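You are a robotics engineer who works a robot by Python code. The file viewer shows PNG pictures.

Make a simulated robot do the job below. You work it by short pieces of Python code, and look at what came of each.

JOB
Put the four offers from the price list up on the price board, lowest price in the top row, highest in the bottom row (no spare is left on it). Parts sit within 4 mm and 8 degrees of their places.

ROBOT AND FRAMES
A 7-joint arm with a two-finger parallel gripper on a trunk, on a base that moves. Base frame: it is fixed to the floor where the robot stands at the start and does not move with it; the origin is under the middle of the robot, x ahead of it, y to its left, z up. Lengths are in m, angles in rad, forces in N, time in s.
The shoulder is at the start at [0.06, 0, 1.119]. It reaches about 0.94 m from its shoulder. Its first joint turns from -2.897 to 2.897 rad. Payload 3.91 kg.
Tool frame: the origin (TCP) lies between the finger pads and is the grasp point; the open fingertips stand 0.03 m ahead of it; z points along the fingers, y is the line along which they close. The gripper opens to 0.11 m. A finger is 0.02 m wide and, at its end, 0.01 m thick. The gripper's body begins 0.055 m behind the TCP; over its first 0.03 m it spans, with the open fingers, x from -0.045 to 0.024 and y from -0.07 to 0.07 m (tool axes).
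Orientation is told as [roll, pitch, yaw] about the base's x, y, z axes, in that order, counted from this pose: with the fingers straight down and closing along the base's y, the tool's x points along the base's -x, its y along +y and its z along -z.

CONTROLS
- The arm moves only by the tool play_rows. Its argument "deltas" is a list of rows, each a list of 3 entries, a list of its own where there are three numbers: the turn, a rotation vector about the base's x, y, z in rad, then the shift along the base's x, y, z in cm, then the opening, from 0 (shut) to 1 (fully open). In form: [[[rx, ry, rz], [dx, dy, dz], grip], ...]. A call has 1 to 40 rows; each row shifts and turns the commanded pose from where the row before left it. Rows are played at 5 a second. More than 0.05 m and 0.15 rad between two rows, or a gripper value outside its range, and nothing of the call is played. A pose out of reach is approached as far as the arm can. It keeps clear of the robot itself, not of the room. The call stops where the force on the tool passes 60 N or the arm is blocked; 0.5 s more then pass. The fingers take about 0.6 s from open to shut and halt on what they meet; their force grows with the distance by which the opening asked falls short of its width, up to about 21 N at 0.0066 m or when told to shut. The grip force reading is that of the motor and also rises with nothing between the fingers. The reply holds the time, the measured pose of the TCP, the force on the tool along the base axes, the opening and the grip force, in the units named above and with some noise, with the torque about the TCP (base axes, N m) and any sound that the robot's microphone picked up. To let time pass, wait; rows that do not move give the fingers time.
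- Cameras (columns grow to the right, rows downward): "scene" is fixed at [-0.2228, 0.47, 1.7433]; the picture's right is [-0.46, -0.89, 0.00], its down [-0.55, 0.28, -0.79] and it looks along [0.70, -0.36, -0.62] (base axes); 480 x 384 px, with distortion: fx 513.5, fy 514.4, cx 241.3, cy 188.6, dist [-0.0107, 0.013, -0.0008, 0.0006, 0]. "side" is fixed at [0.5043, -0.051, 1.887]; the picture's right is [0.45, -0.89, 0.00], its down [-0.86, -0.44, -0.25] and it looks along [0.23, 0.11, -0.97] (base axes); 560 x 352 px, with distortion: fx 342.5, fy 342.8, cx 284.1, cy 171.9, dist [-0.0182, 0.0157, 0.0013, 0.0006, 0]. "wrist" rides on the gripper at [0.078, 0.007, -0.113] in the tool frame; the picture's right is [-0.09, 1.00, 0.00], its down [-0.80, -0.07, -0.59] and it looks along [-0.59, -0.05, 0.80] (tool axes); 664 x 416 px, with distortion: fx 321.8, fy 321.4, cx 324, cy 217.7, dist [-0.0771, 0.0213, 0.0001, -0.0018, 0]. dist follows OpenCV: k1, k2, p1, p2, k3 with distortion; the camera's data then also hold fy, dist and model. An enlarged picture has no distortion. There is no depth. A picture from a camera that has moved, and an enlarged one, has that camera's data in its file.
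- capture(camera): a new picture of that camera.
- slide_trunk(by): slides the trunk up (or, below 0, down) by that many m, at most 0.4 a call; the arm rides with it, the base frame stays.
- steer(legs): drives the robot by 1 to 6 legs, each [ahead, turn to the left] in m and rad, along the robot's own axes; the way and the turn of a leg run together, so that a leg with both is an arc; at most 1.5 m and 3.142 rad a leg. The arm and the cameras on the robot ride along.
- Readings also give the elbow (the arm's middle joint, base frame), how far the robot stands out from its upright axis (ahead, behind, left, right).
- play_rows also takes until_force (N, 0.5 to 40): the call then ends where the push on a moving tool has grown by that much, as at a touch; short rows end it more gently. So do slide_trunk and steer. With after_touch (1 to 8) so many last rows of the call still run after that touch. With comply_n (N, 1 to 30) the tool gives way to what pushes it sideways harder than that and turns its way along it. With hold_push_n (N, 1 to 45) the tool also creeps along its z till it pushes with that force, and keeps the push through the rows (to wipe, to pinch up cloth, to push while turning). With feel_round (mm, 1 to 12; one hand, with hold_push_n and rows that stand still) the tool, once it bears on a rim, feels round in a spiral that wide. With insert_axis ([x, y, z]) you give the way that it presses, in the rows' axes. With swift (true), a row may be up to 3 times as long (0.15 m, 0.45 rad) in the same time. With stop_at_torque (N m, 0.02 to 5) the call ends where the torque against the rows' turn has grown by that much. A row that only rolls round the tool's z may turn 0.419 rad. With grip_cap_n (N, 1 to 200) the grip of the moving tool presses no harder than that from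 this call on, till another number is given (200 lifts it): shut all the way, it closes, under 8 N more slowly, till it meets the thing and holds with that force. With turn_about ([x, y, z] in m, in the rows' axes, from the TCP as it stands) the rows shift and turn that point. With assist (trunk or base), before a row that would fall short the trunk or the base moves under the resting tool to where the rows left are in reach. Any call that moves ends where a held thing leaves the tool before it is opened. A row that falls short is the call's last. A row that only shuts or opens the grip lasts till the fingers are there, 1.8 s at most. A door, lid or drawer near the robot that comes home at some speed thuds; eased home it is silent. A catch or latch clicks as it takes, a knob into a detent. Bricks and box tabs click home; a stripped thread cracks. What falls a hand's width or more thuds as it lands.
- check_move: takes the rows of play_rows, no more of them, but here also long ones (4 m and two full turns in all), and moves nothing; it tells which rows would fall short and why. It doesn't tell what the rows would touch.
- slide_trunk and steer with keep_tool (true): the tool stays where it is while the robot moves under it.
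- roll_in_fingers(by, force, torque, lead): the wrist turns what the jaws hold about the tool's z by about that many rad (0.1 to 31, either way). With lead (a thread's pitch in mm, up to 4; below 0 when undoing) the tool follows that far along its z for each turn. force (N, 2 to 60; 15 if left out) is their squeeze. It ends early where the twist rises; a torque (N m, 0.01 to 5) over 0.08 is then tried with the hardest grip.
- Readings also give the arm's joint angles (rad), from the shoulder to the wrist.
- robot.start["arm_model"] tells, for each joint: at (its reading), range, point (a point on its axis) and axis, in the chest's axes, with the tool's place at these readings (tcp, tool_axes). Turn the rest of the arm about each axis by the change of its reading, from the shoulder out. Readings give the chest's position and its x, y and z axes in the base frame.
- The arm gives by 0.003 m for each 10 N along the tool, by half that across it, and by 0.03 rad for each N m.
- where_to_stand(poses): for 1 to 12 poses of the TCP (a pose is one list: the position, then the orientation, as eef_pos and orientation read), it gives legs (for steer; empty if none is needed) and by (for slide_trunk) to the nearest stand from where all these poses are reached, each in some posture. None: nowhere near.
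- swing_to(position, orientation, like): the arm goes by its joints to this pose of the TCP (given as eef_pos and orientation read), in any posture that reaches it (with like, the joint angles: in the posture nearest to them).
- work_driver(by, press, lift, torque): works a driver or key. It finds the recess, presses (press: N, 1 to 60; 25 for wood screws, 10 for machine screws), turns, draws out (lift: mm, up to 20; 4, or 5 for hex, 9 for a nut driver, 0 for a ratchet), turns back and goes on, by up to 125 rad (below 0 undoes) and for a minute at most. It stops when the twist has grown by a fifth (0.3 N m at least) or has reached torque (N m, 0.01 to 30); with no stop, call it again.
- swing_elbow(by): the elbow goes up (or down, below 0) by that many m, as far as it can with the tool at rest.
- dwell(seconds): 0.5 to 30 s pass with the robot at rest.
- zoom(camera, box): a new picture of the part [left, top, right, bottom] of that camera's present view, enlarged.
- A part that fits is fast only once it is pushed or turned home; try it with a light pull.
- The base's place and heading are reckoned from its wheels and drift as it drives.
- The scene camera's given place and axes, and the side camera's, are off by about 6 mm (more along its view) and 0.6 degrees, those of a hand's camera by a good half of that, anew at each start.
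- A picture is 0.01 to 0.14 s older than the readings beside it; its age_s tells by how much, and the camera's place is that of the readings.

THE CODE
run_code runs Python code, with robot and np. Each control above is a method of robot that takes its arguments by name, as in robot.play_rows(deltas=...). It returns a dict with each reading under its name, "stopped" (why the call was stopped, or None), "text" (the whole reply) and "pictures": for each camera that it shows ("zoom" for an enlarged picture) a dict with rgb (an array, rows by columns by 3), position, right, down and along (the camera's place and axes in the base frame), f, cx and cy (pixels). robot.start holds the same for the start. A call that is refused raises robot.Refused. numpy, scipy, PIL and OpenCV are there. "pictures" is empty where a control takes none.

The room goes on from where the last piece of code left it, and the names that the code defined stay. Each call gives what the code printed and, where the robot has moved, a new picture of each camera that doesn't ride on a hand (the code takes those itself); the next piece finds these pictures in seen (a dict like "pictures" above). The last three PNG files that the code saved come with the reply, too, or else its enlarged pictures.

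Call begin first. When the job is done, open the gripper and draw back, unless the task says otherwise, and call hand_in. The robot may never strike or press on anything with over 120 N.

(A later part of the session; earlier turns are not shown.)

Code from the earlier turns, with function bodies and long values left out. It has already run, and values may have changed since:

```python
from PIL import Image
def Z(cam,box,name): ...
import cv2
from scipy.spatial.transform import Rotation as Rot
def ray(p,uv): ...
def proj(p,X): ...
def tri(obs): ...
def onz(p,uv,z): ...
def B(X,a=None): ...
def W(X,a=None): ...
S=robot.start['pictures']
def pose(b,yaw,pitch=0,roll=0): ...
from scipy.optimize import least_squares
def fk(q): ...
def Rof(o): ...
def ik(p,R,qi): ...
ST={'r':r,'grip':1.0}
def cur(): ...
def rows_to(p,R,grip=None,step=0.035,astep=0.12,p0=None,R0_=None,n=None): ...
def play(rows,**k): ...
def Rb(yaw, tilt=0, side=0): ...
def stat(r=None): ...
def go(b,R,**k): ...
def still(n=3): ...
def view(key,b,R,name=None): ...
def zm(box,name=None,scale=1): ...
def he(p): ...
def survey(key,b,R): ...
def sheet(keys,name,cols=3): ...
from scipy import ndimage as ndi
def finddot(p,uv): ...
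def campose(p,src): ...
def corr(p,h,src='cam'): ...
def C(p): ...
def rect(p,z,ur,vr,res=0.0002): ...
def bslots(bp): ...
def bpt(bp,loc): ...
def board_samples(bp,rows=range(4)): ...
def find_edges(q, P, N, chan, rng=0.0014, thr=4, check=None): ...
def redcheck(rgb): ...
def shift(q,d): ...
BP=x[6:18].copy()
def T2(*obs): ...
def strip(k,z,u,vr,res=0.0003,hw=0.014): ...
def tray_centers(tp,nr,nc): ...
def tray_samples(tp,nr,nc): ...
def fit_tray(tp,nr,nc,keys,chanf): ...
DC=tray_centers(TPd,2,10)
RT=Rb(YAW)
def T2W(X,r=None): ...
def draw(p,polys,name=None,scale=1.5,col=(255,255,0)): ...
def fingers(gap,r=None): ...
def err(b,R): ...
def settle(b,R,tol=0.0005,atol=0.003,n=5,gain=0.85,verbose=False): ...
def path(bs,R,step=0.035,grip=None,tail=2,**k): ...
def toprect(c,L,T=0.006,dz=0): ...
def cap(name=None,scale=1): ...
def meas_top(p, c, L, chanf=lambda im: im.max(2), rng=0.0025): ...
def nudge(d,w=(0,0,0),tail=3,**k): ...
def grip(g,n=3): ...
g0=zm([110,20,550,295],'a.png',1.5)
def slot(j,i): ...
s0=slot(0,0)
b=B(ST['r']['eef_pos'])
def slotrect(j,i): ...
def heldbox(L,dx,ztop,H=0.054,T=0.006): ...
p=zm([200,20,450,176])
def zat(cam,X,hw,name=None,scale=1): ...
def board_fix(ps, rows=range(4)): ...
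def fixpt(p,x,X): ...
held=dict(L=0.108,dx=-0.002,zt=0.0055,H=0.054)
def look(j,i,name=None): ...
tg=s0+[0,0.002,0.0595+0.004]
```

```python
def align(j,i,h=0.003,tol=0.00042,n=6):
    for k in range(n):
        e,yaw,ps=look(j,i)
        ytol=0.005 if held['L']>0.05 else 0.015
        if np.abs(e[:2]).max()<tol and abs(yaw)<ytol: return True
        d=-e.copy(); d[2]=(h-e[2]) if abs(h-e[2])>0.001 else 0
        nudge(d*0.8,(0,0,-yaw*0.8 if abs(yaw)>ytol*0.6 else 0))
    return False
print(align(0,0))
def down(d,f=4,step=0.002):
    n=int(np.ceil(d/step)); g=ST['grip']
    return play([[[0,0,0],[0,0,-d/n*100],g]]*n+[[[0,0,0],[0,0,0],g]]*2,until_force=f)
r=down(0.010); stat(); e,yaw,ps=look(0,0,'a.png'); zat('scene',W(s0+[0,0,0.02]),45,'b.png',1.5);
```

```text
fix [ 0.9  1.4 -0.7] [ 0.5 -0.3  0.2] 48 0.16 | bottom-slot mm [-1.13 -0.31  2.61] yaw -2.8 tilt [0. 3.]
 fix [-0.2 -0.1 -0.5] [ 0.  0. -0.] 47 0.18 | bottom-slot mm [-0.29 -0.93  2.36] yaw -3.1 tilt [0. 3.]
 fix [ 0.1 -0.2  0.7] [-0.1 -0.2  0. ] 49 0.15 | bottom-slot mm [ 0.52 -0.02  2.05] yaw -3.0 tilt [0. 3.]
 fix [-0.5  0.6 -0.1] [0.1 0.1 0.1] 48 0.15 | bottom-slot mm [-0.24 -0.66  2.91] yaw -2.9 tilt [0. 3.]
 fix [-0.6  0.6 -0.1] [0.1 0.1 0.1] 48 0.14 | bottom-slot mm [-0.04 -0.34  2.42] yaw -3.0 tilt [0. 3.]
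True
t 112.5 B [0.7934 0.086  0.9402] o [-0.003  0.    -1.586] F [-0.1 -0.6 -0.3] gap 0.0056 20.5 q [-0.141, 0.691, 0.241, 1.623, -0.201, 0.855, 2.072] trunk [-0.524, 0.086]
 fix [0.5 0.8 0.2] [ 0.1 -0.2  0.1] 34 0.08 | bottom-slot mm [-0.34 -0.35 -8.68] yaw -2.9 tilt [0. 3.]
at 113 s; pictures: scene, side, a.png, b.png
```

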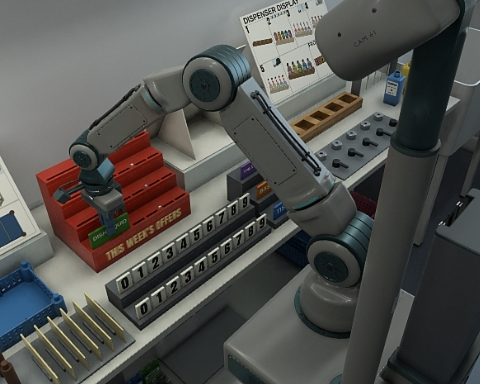

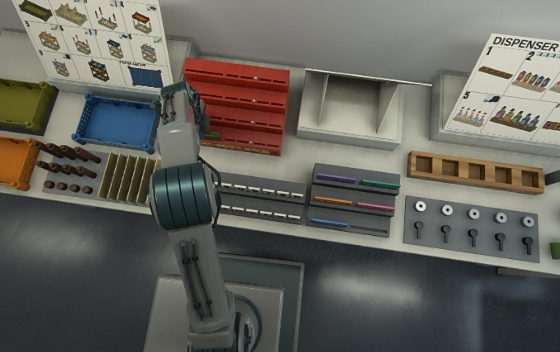

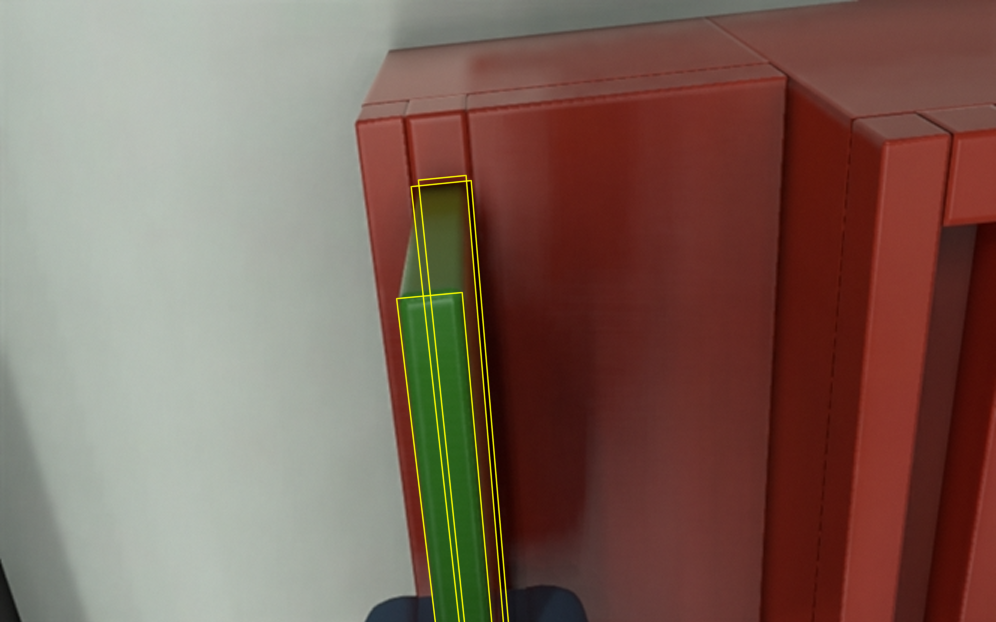

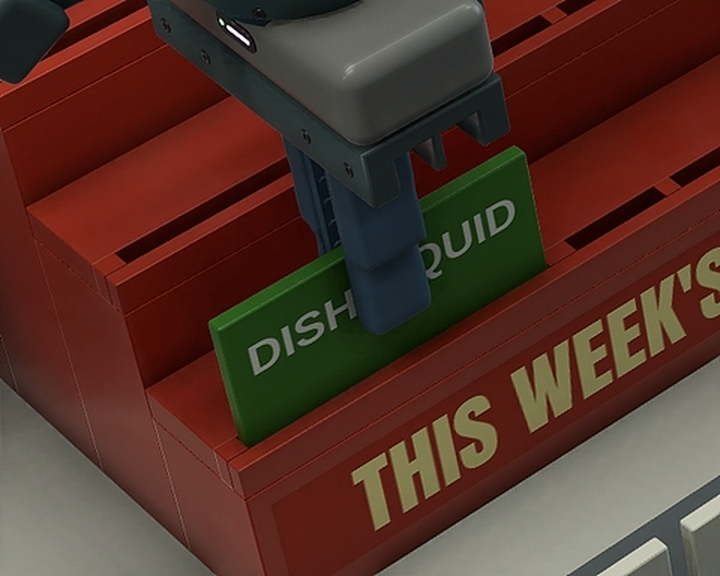

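```python
r=down(0.010,f=4,step=0.001); stat(); print(r['text']); e,yaw,ps=look(0,0,'a.png')
```

```text
STOPPED: stopped in row 11: the force on the tool changed by as much as was asked; the commanded pose now lies on the row's line, as far along as the tool got
t 115.2 B [0.7947 0.0847 0.9354] o [-0.003  0.    -1.586] F [0.2 0.  0.6] gap 0.0056 20.6 q [-0.126, 0.703, 0.26, 1.627, -0.222, 0.843, 2.087] trunk [-0.524, 0.086]
clock: 115.2
eef_pos: [0.7227, 0.3413, 0.9354]
orientation: [-0.003, 0.0, -1.251]
contact_force: [0.2, 0.1, 0.6]
wrist_torque: [-0.01, 0.03, -0.01]
finger_gap: 0.0056
grip_force: 20.6
joint angles: [-0.126, 0.703, 0.26, 1.627, -0.222, 0.843, 2.087]
elbow: [0.525, 0.1349, 1.3473]
joints allow a turn about the tool's z of: [1.745, -5.76]
trunk travel left (down, up): [-0.524, 0.086]
robot x, y, heading: [0.2339, -0.0218, 0.36]
stands out: [0.646, 0.255, 0.271, 0.258]
chest position: [0.2321, -0.0209, 1.079]
chest axes: [[0.9356, 0.3531, 0.0], [-0.3531, 0.9356, -0.0001], [0.0, 0.0001, 1.0]]
stopped in row 11: the force on the tool changed by as much as was asked; the commanded pose now lies on the row's line, as far along as the tool got
 fix [-0.6  1.4 -2. ] [ 0.7  0.4 -0.1] 28 0.1 | bottom-slot mm [ -0.29  -0.95 -15.66] yaw -3.1 tilt [0. 3.]
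at 115 s; pictures: scene, side, a.png
```

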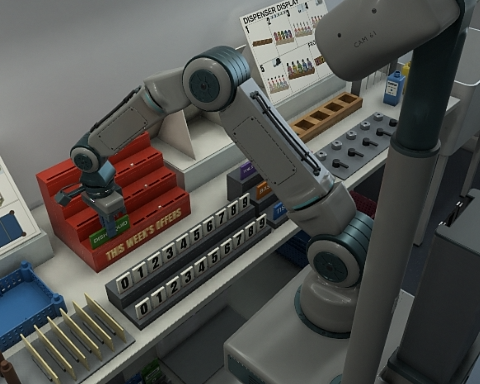

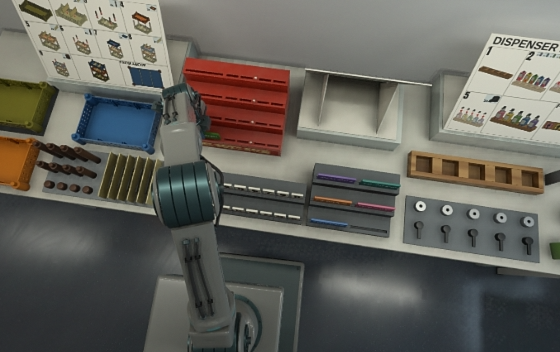

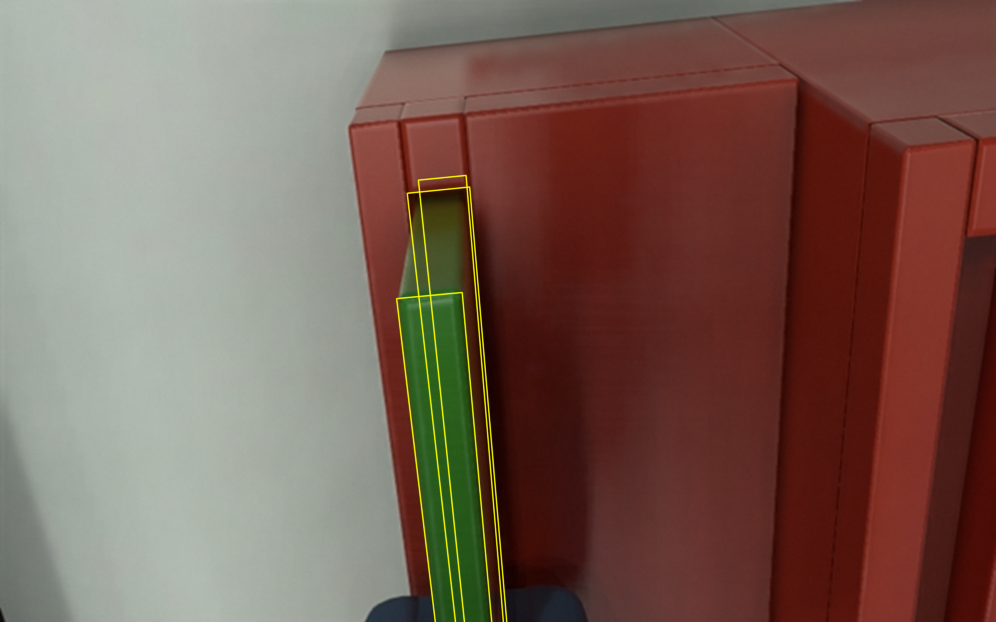

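```python
OPEN=0.2
def release():
    grip(0.1,2); grip(OPEN,2); b=B(ST['r']['eef_pos'])
    play([[[0,0,0],[0,0,1.0],OPEN]]*4,until_force=6)
def here(): return B(ST['r']['eef_pos'])
def meas_part(p,c,L,chanf=lambda im:im.max(2),rng=0.003):
    x=np.zeros(4); q=C(p)
    def mod(x):
        P=[];N=[];T=0.0058
        for t in np.linspace(-.42,.42,15):
            for sg in (-1,1): P.append([sg*T/2,t*L,0]); N.append([-sg,0,0])
        for t in np.linspace(-.25,.25,6):
            for sg in (-1,1): P.append([t*T,sg*(L-0.0003)/2,0]); N.append([0,-sg,0])
        return W(W(np.array(P),-0.012+x[3])+c+x[:3]),W(W(np.array(N,float),-0.012))
    for it in range(3):
        P,N=mod(x); i,uv,nn=find_edges(q,P,N,chanf(p['rgb']),rng=rng if it==0 else 0.0008,thr=3)
        s=least_squares(lambda x:np.r_[np.sum((proj(q,mod(x)[0][i])-uv)*nn,1),x/[0.01,0.01,0.0015,0.01]],x,x_scale=1e-3,loss='cauchy',f_scale=0.7); x=s.x
    rel=Rof(p['r']['orientation']).T@(W(c+x[:3])-np.array(p['r']['eef_pos']))
    return rel,x,len(i),np.median(np.abs(s.fun))
release(); stat()
c=DC[1,3]; b=here()
path([[b[0],b[1],1.0],[c[0],c[1],0.99],c+[0,0,0.04]],RT); 
path([c+[0,0,0.004]],RT,step=0.01,tail=3,until_force=4); stat()
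p=zm([210,90,450,240]); m=meas_part(p,c,0.034); print(m); draw(p,[toprect(c+m[1][:3],0.034)],'a.png');
```

```text
t 118.7 B [0.7937 0.0845 0.9745] o [-0.003  0.    -1.586] F [-0.3  0.3 -0.5] gap 0.0225 0.2 q [-0.12, 0.644, 0.267, 1.602, -0.197, 0.925, 2.068] trunk [-0.524, 0.086]
t 123.1 B [0.6463 0.0261 0.9203] o [-0.001  0.    -1.577] F [-0.5  0.1 -0.4] gap 0.0225 0.0 q [-0.066, 0.429, 0.258, 2.204, -0.209, 0.531, 2.086] trunk [-0.524, 0.086]
(array([0.0008, 0.0014, 0.0022]), array([-0.0005,  0.0001,  0.0001,  0.0024]), 42, np.float64(0.12878907654352578))
at 123 s; pictures: scene, side, a.png
```

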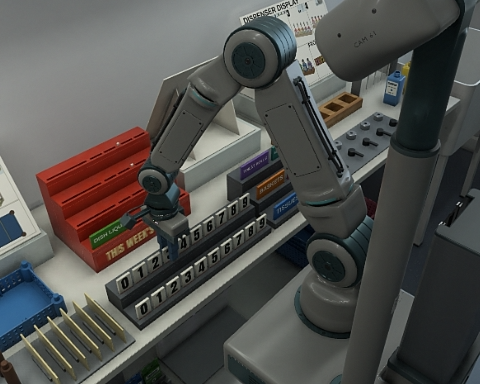

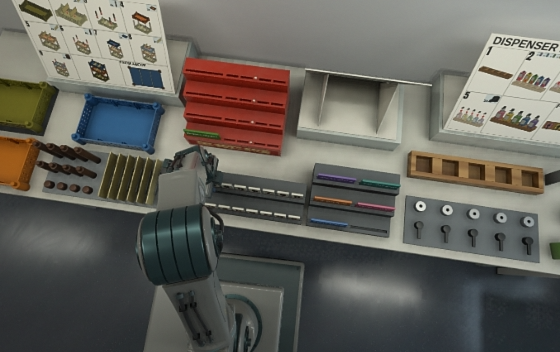

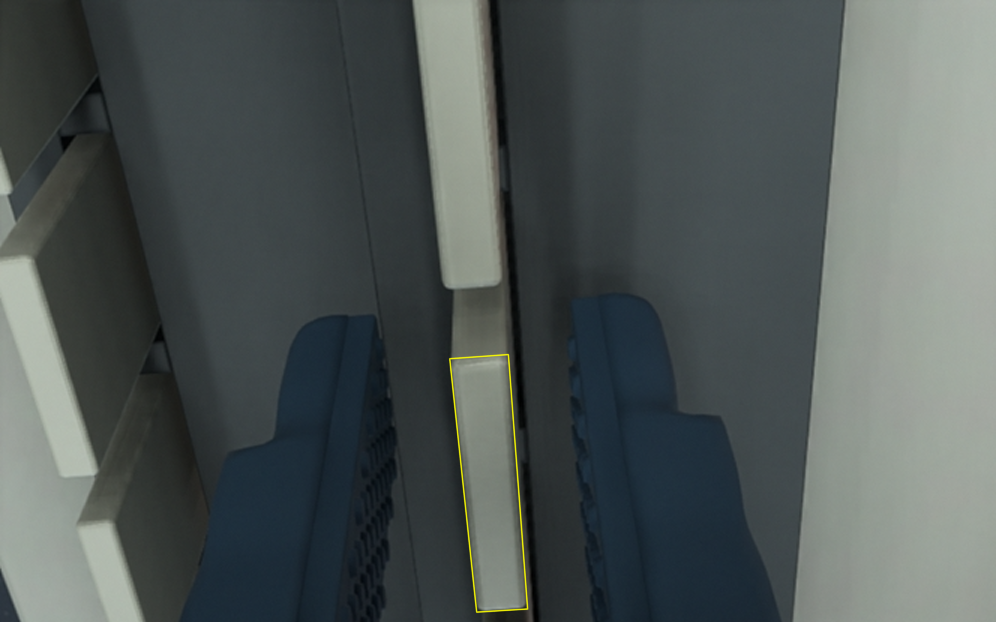

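```python
def center(c,L,tol=0.0008):
    box=[210,90,450,250] if L<0.05 else [170,40,510,255]
    for k in range(4):
        p=zm(box); rel,x,n,md=meas_part(p,c,L)
        print(' part in tool mm',(rel*1000).round(2),(x*1000).round(1),n,round(md,2))
        if abs(rel[1])<tol and abs(rel[0])<0.002 or k==3: break
        d=B(Rof(ST['r']['orientation'])@[rel[0],rel[1],0]); nudge(d*0.8)
    return rel,p
def take(c,L):
    global held
    rel,p=center(c,L)
    assert abs(rel[1])<0.0016
    grip(0.09,2); grip(0.0,3)
    assert 0.004<ST['r']['finger_gap']<0.007, ST['r']['finger_gap']
    held=dict(L=L,dx=rel[0],zt=rel[2],H=0.054)
    r=play([[[0,0,0],[0,0,0.5],0.0]]*4,until_force=10)
    assert not r['stopped']
def carry(j,i,via=()):
    s=slot(j,i); b=here(); hz=held['zt']+held['H']
    zs=max(s[2]+hz+0.05,1.02,b[2]+0.04)
    path([[b[0],b[1],zs]]+[[v[0],v[1],zs] for v in via]+[[s[0],s[1]-held['dx'],zs],s+[0,-held['dx'],hz+0.02]],RT,tail=2)
    path([s+[0,-held['dx'],hz+0.004]],RT,step=0.008,tail=3,until_force=4); stat()
take(c,0.034); carry(0,1)
e,yaw,ps=look(0,1,'a.png'); zat('scene',W(slot(0,1)+[0,0,0.02]),45,'b.png',1.5);
p=zm([270,90,390,200]); draw(p,heldbox(held['L'],held['dx'],held['zt']),'c.png');
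```

```text
part in tool mm [0.87 2.08 2.15] [0.2 0.2 0.2 1.1] 38 0.23
 part in tool mm [-0.01  0.68  2.18] [ 0.2  0.5 -0.6  2.2] 35 0.14
t 131.2 B [0.7924 0.0034 0.947 ] o [ 0.001  0.002 -1.586] F [ 0.  -0.5 -0.4] gap 0.0053 20.8 q [0.003, 0.627, 0.227, 1.714, -0.182, 0.819, 1.916] trunk [-0.524, 0.086]
 fix [0.4 0.7 0.5] [-0.3 -0.1  0.3] 62 0.15 | bottom-slot mm [-0.29  1.05  1.85] yaw -2.8 tilt [ 2. -1.]
at 131 s; pictures: scene, side, a.png, b.png, c.png
```

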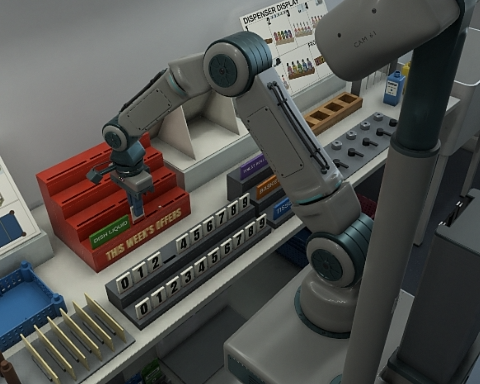

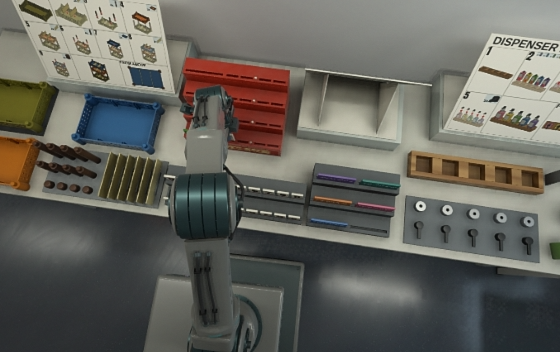

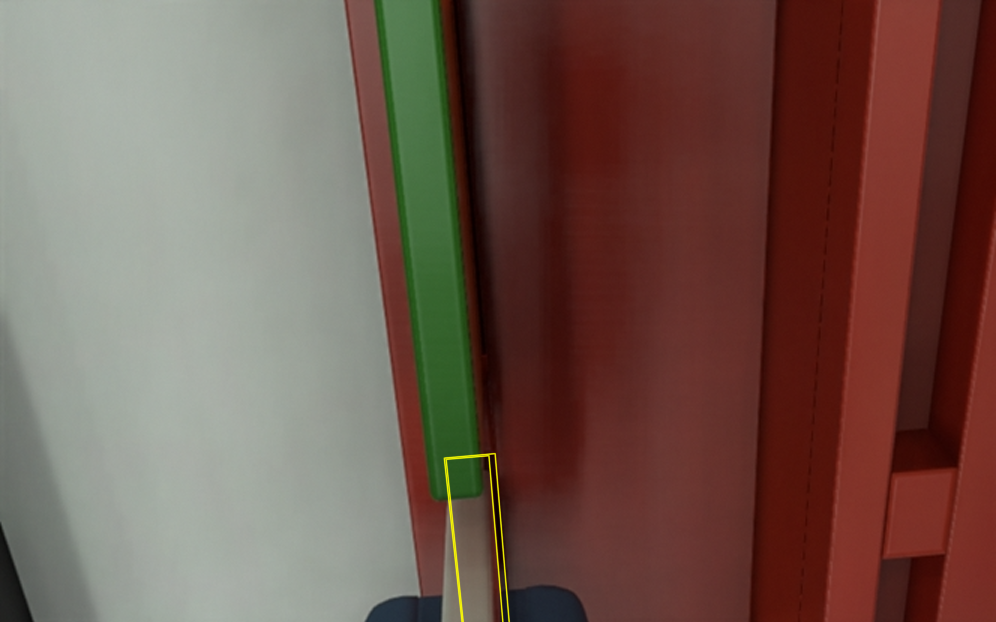

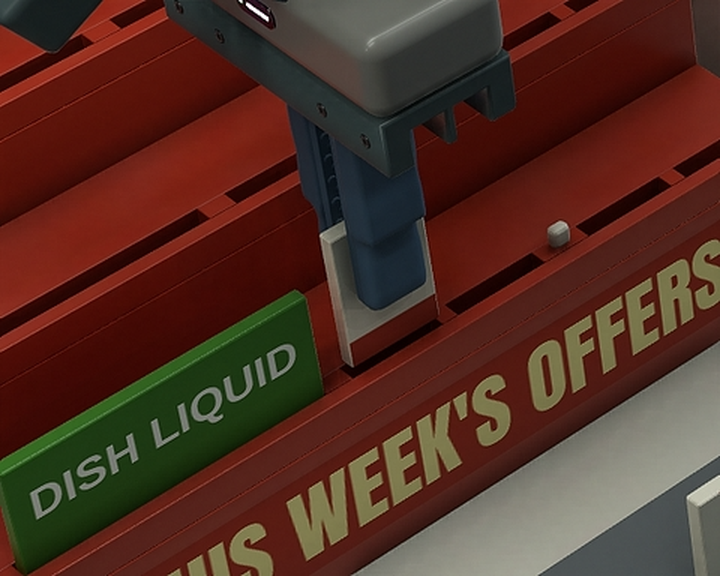

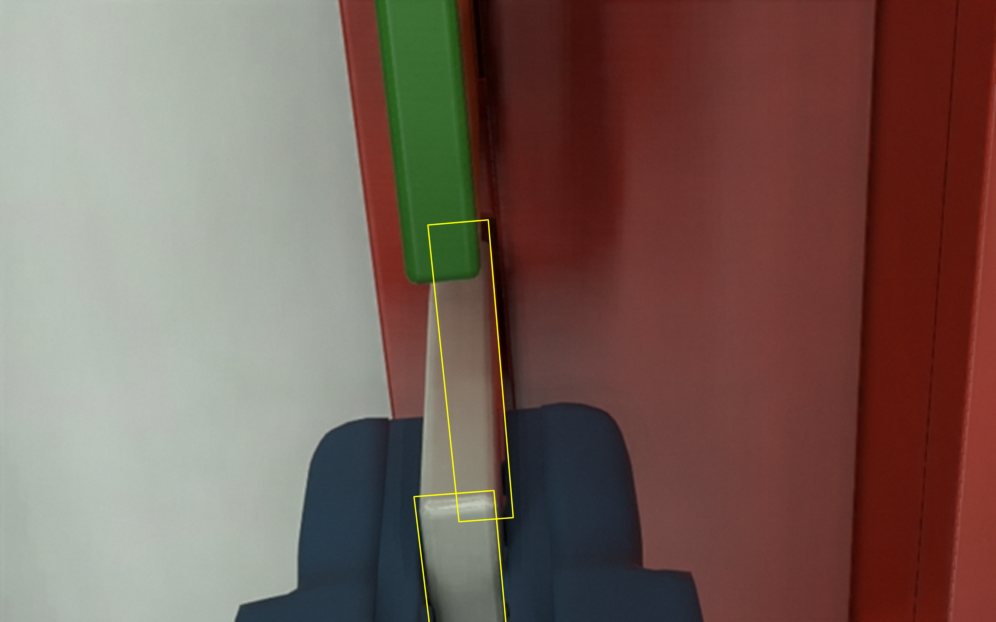

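```python
path([here()+[0,-0.012,0.03]],RT,step=0.01,tail=3); stat()
p=zm([280,110,376,170]); draw(p,heldbox(held['L'],held['dx'],held['zt']),'c.png')
p2=zm([280,160,408,240]); draw(p2,heldbox(held['L'],held['dx'],held['zt']),'a.png')
sz=zat('scene',W(here()+[0,0,-0.03]),40,'b.png',2)
```

```text
t 132.7 B [ 0.7931 -0.0096  0.9779] o [ 0.001 -0.001 -1.577] F [-0.5 -0.7 -0.3] gap 0.0053 21.4 q [0.051, 0.579, 0.257, 1.703, -0.182, 0.88, 1.885] trunk [-0.524, 0.086]
at 133 s; pictures: scene, side, c.png, a.png, b.png
```

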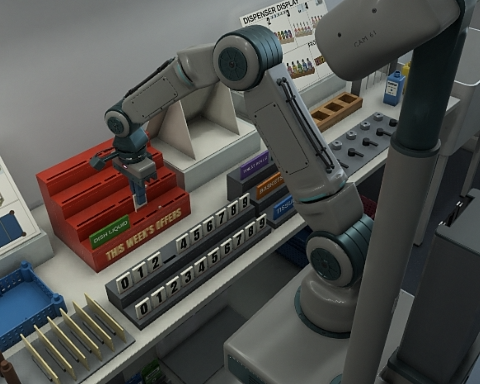

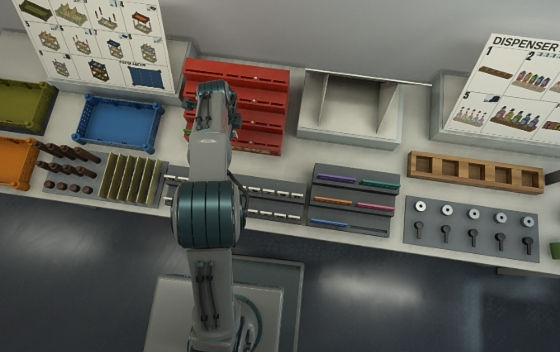

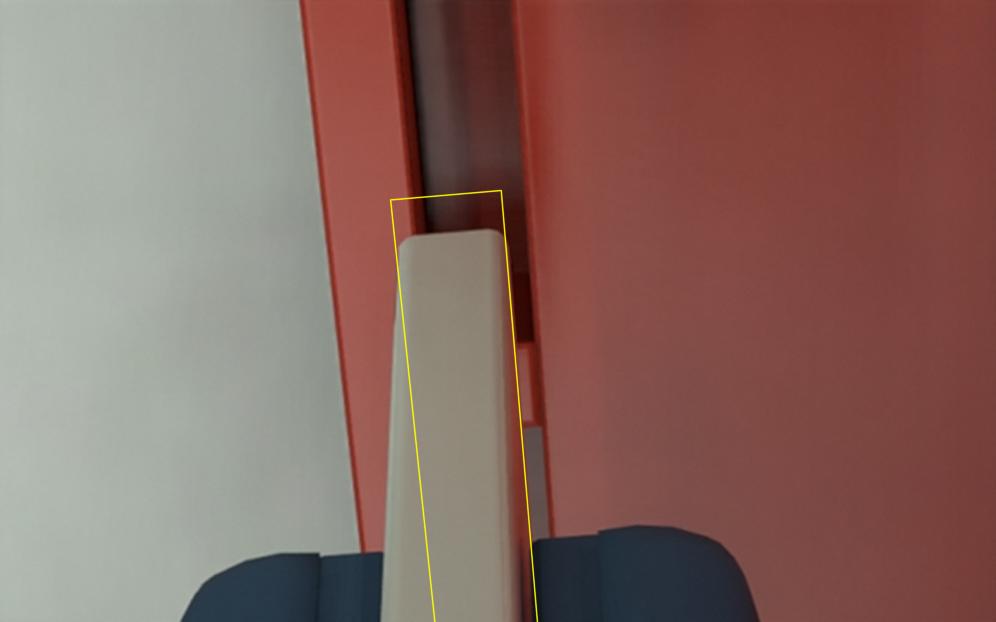

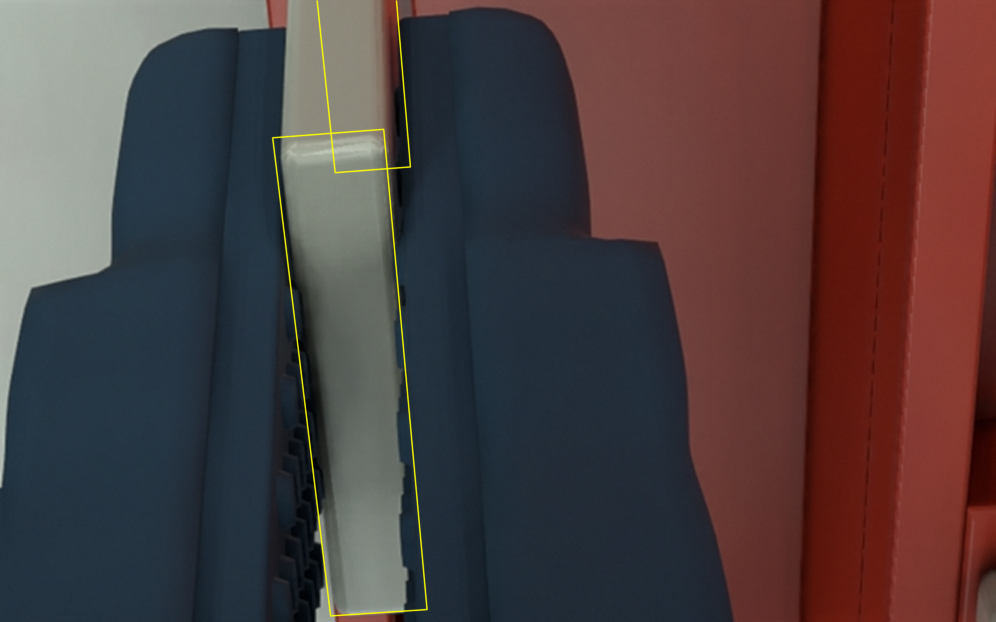

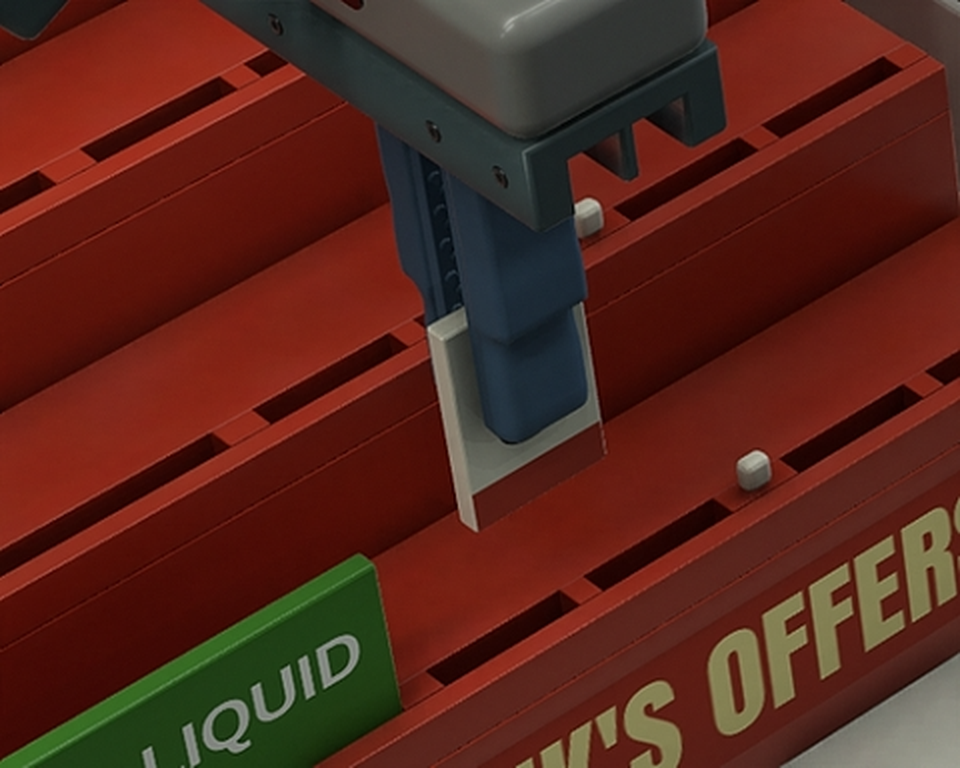

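```python
def onu(p,uv,u):
    o,d=ray(p,uv); o,d=B(o),B(d); return o+d*(u-o[0])/d[0]
# reference: dot 1 and the card's corner to take out the scene camera's offset
print('dot1',onu(sz,(754/2,470/2),0.7923), 'slot1 front-left',onu(sz,(441/2,685/2),0.7895),'card top right',onu(sz,(374/2,562/2),0.7905),'card foot',onu(sz,(400/2,709/2),0.7905))
for uv in ((440,340),(478,531),(473,493),(607,456),(603,420)): print(uv,onu(sz,np.array(uv)/2,0.790))
```

```text
dot1 [ 0.7923 -0.0702  0.8891] slot1 front-left [0.7895 0.0159 0.8851] card top right [0.7905 0.0256 0.9245] card foot [0.7905 0.0257 0.8843]
(440, 340) [0.79   0.0023 0.969 ]
(478, 531) [0.79   0.0009 0.9176]
(473, 493) [0.79   0.0006 0.9277]
(607, 456) [ 0.79   -0.0325  0.9174]
(603, 420) [ 0.79   -0.0328  0.927 ]
at 133 s; pictures: none, as the robot has not moved
```

```python
def held_fit(name=None):
    h=held; h['H']=0.052; zb=h['zt']+h['H']; L=h['L']
    pc=cap(); u,v=proj(C(pc),T2W([[h['dx']+L/2,0,zb]]))[0]
    p=zm([u-48,v-30,u+48,v+30]); q=C(p); im=cv2.GaussianBlur(p['rgb'].astype(np.float32),(0,0),1.0)
    xs=np.arange(-0.004,0.004,0.00004)+h['dx']; res=[]
    for y in (-0.0015,-0.0005,0.0005,0.0015):
        uv=proj(q,T2W([[x+L/2,y,zb] for x in xs]))
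        pr=np.stack([ndi.map_coordinates(im[...,k],[uv[:,1],uv[:,0]],order=1) for k in range(3)],1)
        g=np.linalg.norm(pr[6:]-pr[:-6],axis=1); k0=np.argmax(g>max(0.4*g.max(),6)); k=k0+np.argmax(g[k0:k0+12]); res.append((xs[k+3],g[k]))
    res=np.array(res); dx=np.median(res[:,0])+(0.0002 if L<0.05 else 0.0001)
    print(' held dx',round(h['dx']*1000,2),'->',round(dx*1000,2),'spread',round(np.ptp(res[:,0])*1000,2),'grad',res[:,1].round())
    h['dx']=dx
    if name: draw(p,heldbox(L,dx,h['zt'],h['H']),name,1)
    return np.ptp(res[:,0])
held_fit('a.png')
def hover(j,i):
    hz=held['zt']+held['H']; s=slot(j,i)
    path([s+[0,-held['dx'],hz+0.018]],RT,step=0.02,tail=1)
    path([s+[0,-held['dx'],hz+0.004]],RT,step=0.008,tail=3,until_force=4)
hover(0,1); print(align(0,1))
r=down(0.009); stat(); e,yaw,ps=look(0,1); zat('scene',W(slot(0,1)+[0,0,0.02]),45,'b.png',1.5);
```

```text
held dx -0.01 -> -1.13 spread 0.0 grad [124. 123. 117. 124.]
 fix [-0.1  0.7 -1.2] [ 0.5 -0.1 -0.4] 64 0.16 | bottom-slot mm [0.97 0.38 4.27] yaw -2.5 tilt [ 1. -0.]
 fix [-0.2  0.7 -1.2] [ 0.5 -0.  -0.6] 65 0.18 | bottom-slot mm [1.05 0.45 4.48] yaw -2.6 tilt [ 1. -0.]
 fix [ 0.1 -0.   1.3] [ 0.1 -0.4 -0.8] 61 0.18 | bottom-slot mm [-0.33 -0.94  3.23] yaw -2.8 tilt [ 1. -0.]
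 fix [ 0.6 -0.  -0.5] [ 0.4 -0.2 -0.7] 58 0.16 | bottom-slot mm [-0.19  0.67  3.12] yaw -2.7 tilt [ 1. -0.]
 fix [ 1.1  1.4 -0.2] [ 0.8 -0.5 -0.5] 60 0.17 | bottom-slot mm [ 0.61 -0.04  2.87] yaw -2.5 tilt [ 1. -0.]
 fix [-0.3  0.4 -0. ] [ 0.5  0.  -0.8] 57 0.14 | bottom-slot mm [-0.11 -0.46  2.5 ] yaw -2.9 tilt [ 1. -0.]
False
t 141.9 B [0.7928 0.0048 0.9369] o [ 0.     0.001 -1.585] F [0.1 0.1 0.4] gap 0.0053 20.6 q [0.005, 0.646, 0.232, 1.719, -0.194, 0.799, 1.929] trunk [-0.524, 0.086]
 fix [-0.  -0.3  0.4] [ 0.3 -0.3 -0.8] 42 0.15 | bottom-slot mm [-0.43  0.48 -6.49] yaw -2.9 tilt [ 1. -0.]
at 142 s; pictures: scene, side, a.png, b.png
```

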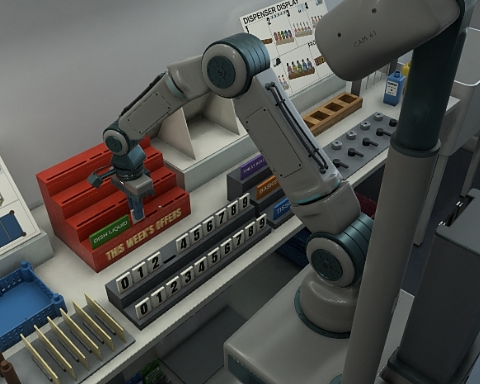

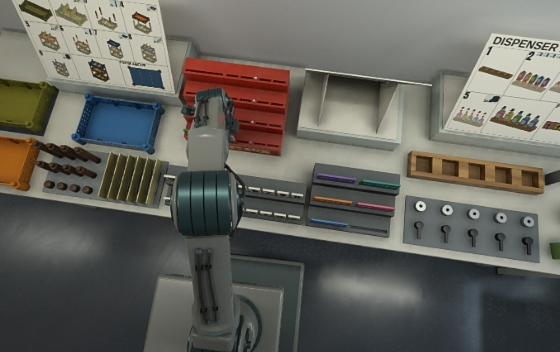

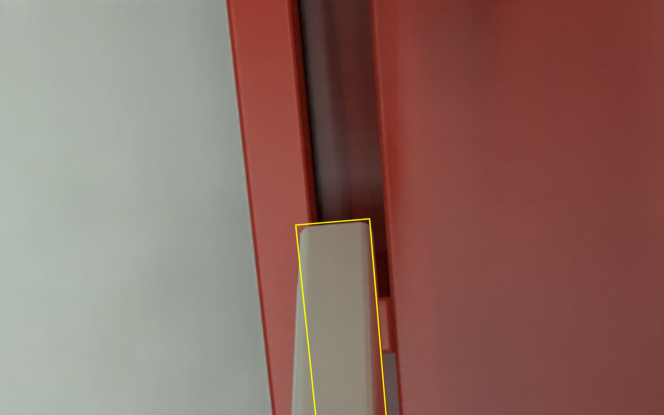

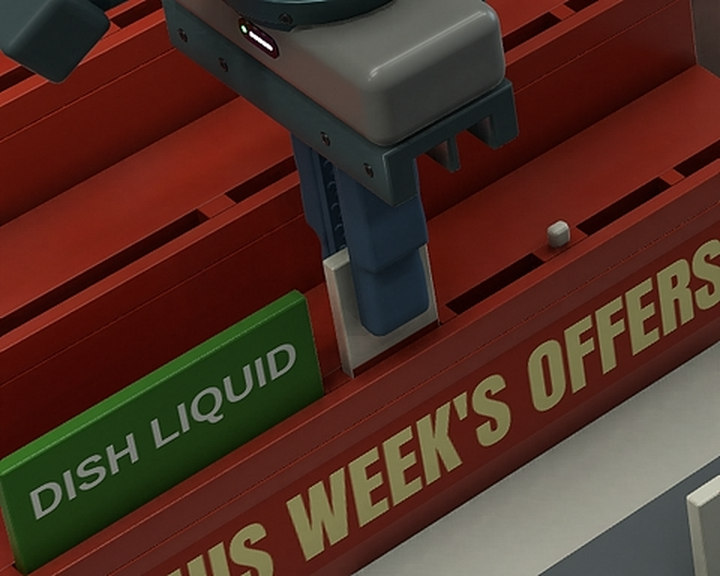

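```python
def seat(j,i):
    e,_,_=look(j,i)
    for k in range(2):
        r=down(max(0.002,0.0135+e[2]),f=3.5,step=0.001)
        e,_,_=look(j,i)
        if e[2]<-0.0105: break
    assert e[2]<-0.0100, e
    release()
def insert(j,i):
    for attempt in range(3):
        align(j,i,tol=0.00048,n=8)
        r=down(0.009,step=0.0015); e,_,_=look(j,i)
        if e[2]<-0.003: return seat(j,i)
        print(' on the rim, retry'); stat(); nudge(np.array([0,0,0.0035]))
    raise RuntimeError('not inserted')
def approach(c):
    b=here(); zs=max(b[2]+0.025,1.0,c[2]+0.07)
    path([[b[0],b[1],zs],[min(b[0],0.72),b[1],zs] if c[1]<-0.25 else [b[0],b[1],zs],[c[0],c[1],max(c[2]+0.09,1.0)],c+[0,0,0.04]],RT,grip=OPEN)
    r=path([c+[0,0,0.004]],RT,step=0.01,tail=3,until_force=4); assert not r['stopped']
def carry(j,i,via=(),name=None):
    s=slot(j,i); b=here(); hz=held['zt']+held['H']
    zs=max(s[2]+hz+0.05,1.03,b[2]+0.05)
    path([[b[0],b[1],zs]]+[[v[0],v[1],zs] for v in via]+[[s[0],s[1]-held['dx'],zs],s+[0,-held['dx'],hz+0.048]],RT,tail=2)
    sp=held_fit(name); assert sp<0.0005
    hover(j,i); stat()
def digit(row,d,j,i,name=None):
    print('== digit',d,'from tray row',row,'to',j,i)
    c=DC[row,d]; approach(c); take(c,0.034); carry(j,i,name=name); insert(j,i)
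seat(0,1)
digit(1,0,0,4,'a.png')
path([here()+[-0.05,0.0,0.05]],RT); zat('scene',W(slot(0,1)+[0,0,0.02]),70,'b.png',1.5);
```

```text
fix [-0.  -0.3  0.4] [ 0.3 -0.2 -0.8] 42 0.14 | bottom-slot mm [-0.43  0.49 -6.49] yaw -2.9 tilt [ 1. -0.]
STOPPED: stopped in row 6: the force on the tool changed by as much as was asked; the commanded pose now lies on the row's line, as far along as the tool got
 fix [ 0.5 -0.  -0.3] [ 0.1 -0.1 -0.1] 30 0.16 | bottom-slot mm [ -0.62   0.11 -10.59] yaw -2.2 tilt [ 1. -0.]
== digit 0 from tray row 1 to 0 4
 part in tool mm [ 1.14 -1.52  3.43] [0.5 1.  0.4 4. ] 42 0.32
 part in tool mm [ 0.24 -0.86  4.42] [0.8 0.6 0.4 3.1] 42 0.3
 part in tool mm [ 0.9  -0.23  4.16] [ 0.8  1.2 -0.6  2.7] 42 0.33
 held dx 0.9 -> -0.02 spread 0.0 grad [ 44.  43. 148.  75.]
t 162.5 B [ 0.7918 -0.1335  0.9514] o [ 0.007  0.004 -1.586] F [-0.3 -0.2  0. ] gap 0.0049 21.4 q [0.213, 0.595, 0.152, 1.751, -0.113, 0.798, 1.604] trunk [-0.524, 0.086]
 fix [ 0.2 -0.1 -0.3] [ 0.1 -0.2 -0.2] 107 0.21 | bottom-slot mm [ 0.94 -1.22  5.42] yaw -3.3 tilt [ 4. -7.]
 fix [ 0.  -0.5 -0.3] [-0.  -0.  -0.5] 100 0.2 | bottom-slot mm [-0.41  0.33  3.35] yaw -3.5 tilt [ 4. -7.]
 fix [ 0.5  0.  -0.6] [ 0.2 -0.3 -0.2] 82 0.21 | bottom-slot mm [-0.44 -0.24 -6.25] yaw -3.3 tilt [ 4. -7.]
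 fix [ 0.5  0.  -0.6] [ 0.2 -0.2 -0.3] 83 0.23 | bottom-slot mm [-0.45 -0.23 -6.24] yaw -3.4 tilt [ 4. -7.]
STOPPED: stopped in row 8: the force on the tool changed by as much as was asked; the commanded pose now lies on the row's line, as far along as the tool got
 fix [-0.4 -0.3 -0.5] [ 0.   0.1 -0.2] 74 0.24 | bottom-slot mm [ -0.44   0.35 -10.98] yaw -3.3 tilt [ 4. -7.]
at 172 s; pictures: scene, side, a.png, b.png
```

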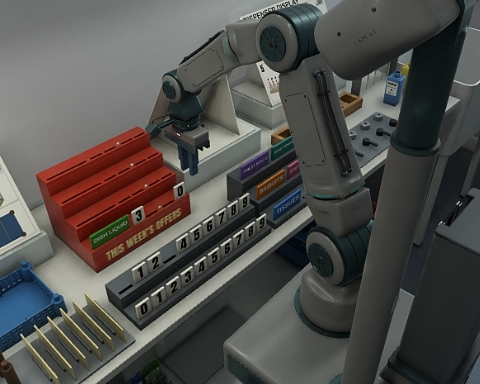

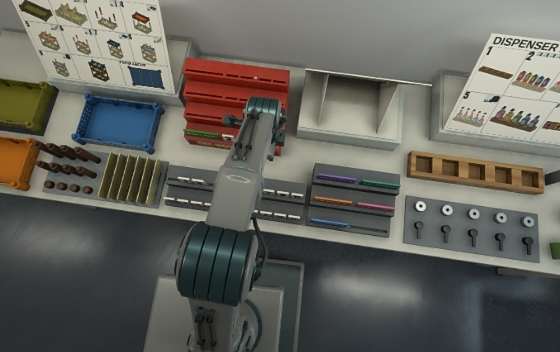

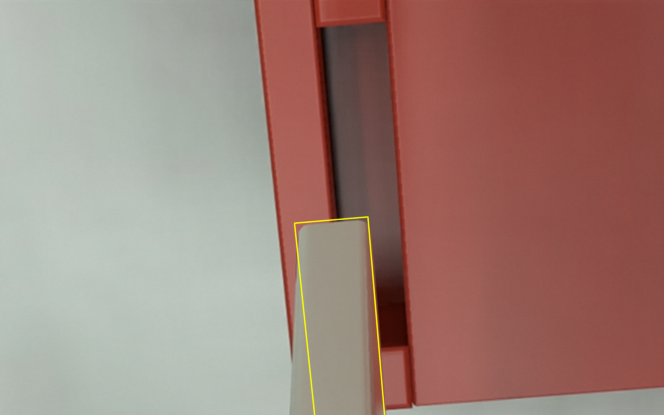

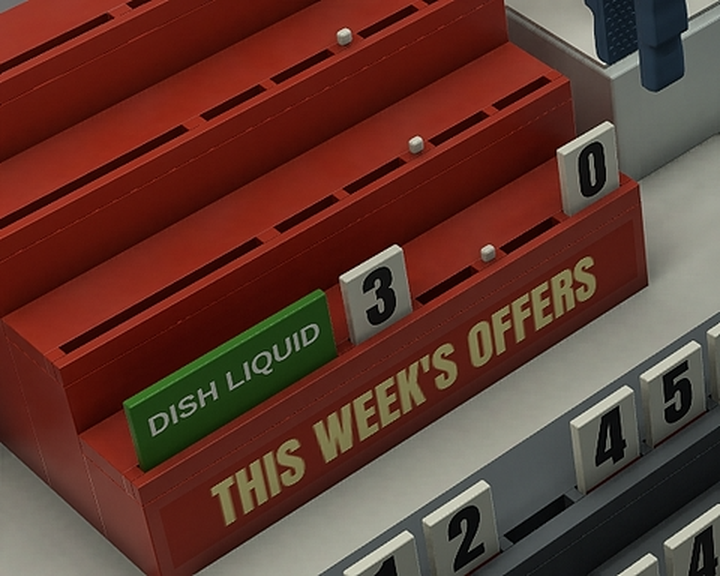

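```python
digit(1,4,0,3); digit(1,7,0,2)
def peek(j,name='b.png'):
    b=here(); path([[b[0],b[1],b[2]+0.03],[0.72,-0.15,max(b[2]+0.03,1.05)]],RT); zat('scene',W(slot(j,1)+[0,0,0.02]),80,name,1.5)
peek(0)
```

```text
== digit 4 from tray row 1 to 0 3
 part in tool mm [ 0.81 -0.77  3.79] [ 0.9  0.9 -0.5  4.5] 42 0.37
 held dx 0.81 -> -0.25 spread 0.08 grad [ 46. 162.  84. 107.]
t 184.2 B [ 0.7915 -0.0916  0.9482] o [ 0.003  0.006 -1.586] F [0.2 0.  0.6] gap 0.0051 21.3 q [0.162, 0.606, 0.192, 1.754, -0.141, 0.791, 1.705] trunk [-0.524, 0.086]
 fix [ 1.1  0.2 -0.6] [ 1.1 -1.  -1.1] 82 0.25 | bottom-slot mm [0.88 0.02 2.17] yaw -4.1 tilt [ 6. -3.]
 fix [-1.  -0.2  0.7] [ 0.9 -0.6 -1.4] 82 0.24 | bottom-slot mm [ 0.18 -0.62  2.12] yaw -4.5 tilt [ 6. -3.]
 fix [ 0.3 -0.3  0.2] [ 1.  -0.8 -1.2] 80 0.24 | bottom-slot mm [-0.44  0.19  2.01] yaw -4.3 tilt [ 6. -3.]
 fix [-0.5 -0.6 -0. ] [-0.1  0.  -0.3] 64 0.2 | bottom-slot mm [-0.48 -0.29 -7.84] yaw -2.3 tilt [ 8. -0.]
 fix [-0.5 -0.6 -0. ] [-0.1 -0.1 -0.2] 64 0.2 | bottom-slot mm [-0.48 -0.29 -7.84] yaw -2.3 tilt [ 8. -0.]
STOPPED: stopped in row 6: the force on the tool changed by as much as was asked; the commanded pose now lies on the row's line, as far along as the tool got
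 fix [-1.1  0.1 -1.2] [ 0.2  0.2 -0.3] 61 0.25 | bottom-slot mm [ -0.54  -0.28 -11.01] yaw -2.3 tilt [ 5. -4.]
== digit 7 from tray row 1 to 0 2
 part in tool mm [-1.83  1.17  4.75] [ 0.9 -1.  -0.6  3.7] 36 0.27
 part in tool mm [ 0.67 -0.08  3.39] [-0.   1.8 -0.6  4.5] 42 0.28
 held dx 0.67 -> -0.21 spread 0.08 grad [ 45. 144.  71.  81.]
t 206.2 B [ 0.7926 -0.0382  0.9489] o [ 0.001  0.001 -1.585] F [0. 0. 0.] gap 0.0051 20.9 q [0.066, 0.611, 0.202, 1.737, -0.161, 0.81, 1.822] trunk [-0.525, 0.085]
 fix [ 0.6 -0.1  0.2] [-0.4  0.1  0.3] 86 0.19 | bottom-slot mm [ 0.67 -0.51  4.21] yaw -1.7 tilt [ 1. -1.]
 fix [ 0.  -0.4 -1.6] [-0.3  0.4  0.2] 88 0.2 | bottom-slot mm [0.77 1.05 4.13] yaw -1.9 tilt [ 1. -1.]
 fix [-0.6  0.1  0.2] [-0.3  0.4  0.2] 85 0.17 | bottom-slot mm [ 0.8  -0.39  2.92] yaw -1.8 tilt [ 1. -1.]
 fix [-0.3 -0.5  0.3] [-0.5  0.3  0.2] 86 0.18 | bottom-slot mm [0.18 0.45 2.84] yaw -1.9 tilt [ 1. -1.]
 fix [-0.6 -0.2  1.3] [-0.3  0.2  0.2] 67 0.18 | bottom-slot mm [ 0.06 -0.12 -5.88] yaw -1.9 tilt [ 1. -1.]
 fix [-0.6 -0.2  1.3] [-0.4  0.1  0.1] 65 0.2 | bottom-slot mm [ 0.08 -0.12 -5.9 ] yaw -1.9 tilt [ 1. -1.]
STOPPED: stopped in row 7: the force on the tool changed by as much as was asked; the commanded pose now lies on the row's line, as far along as the tool got
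 fix [ 0.2  0.6 -0.3] [-0.  -0.   0.4] 50 0.15 | bottom-slot mm [ -0.35   0.78 -10.8 ] yaw -1.7 tilt [ 1. -1.]
at 218 s; pictures: scene, side, b.png
```

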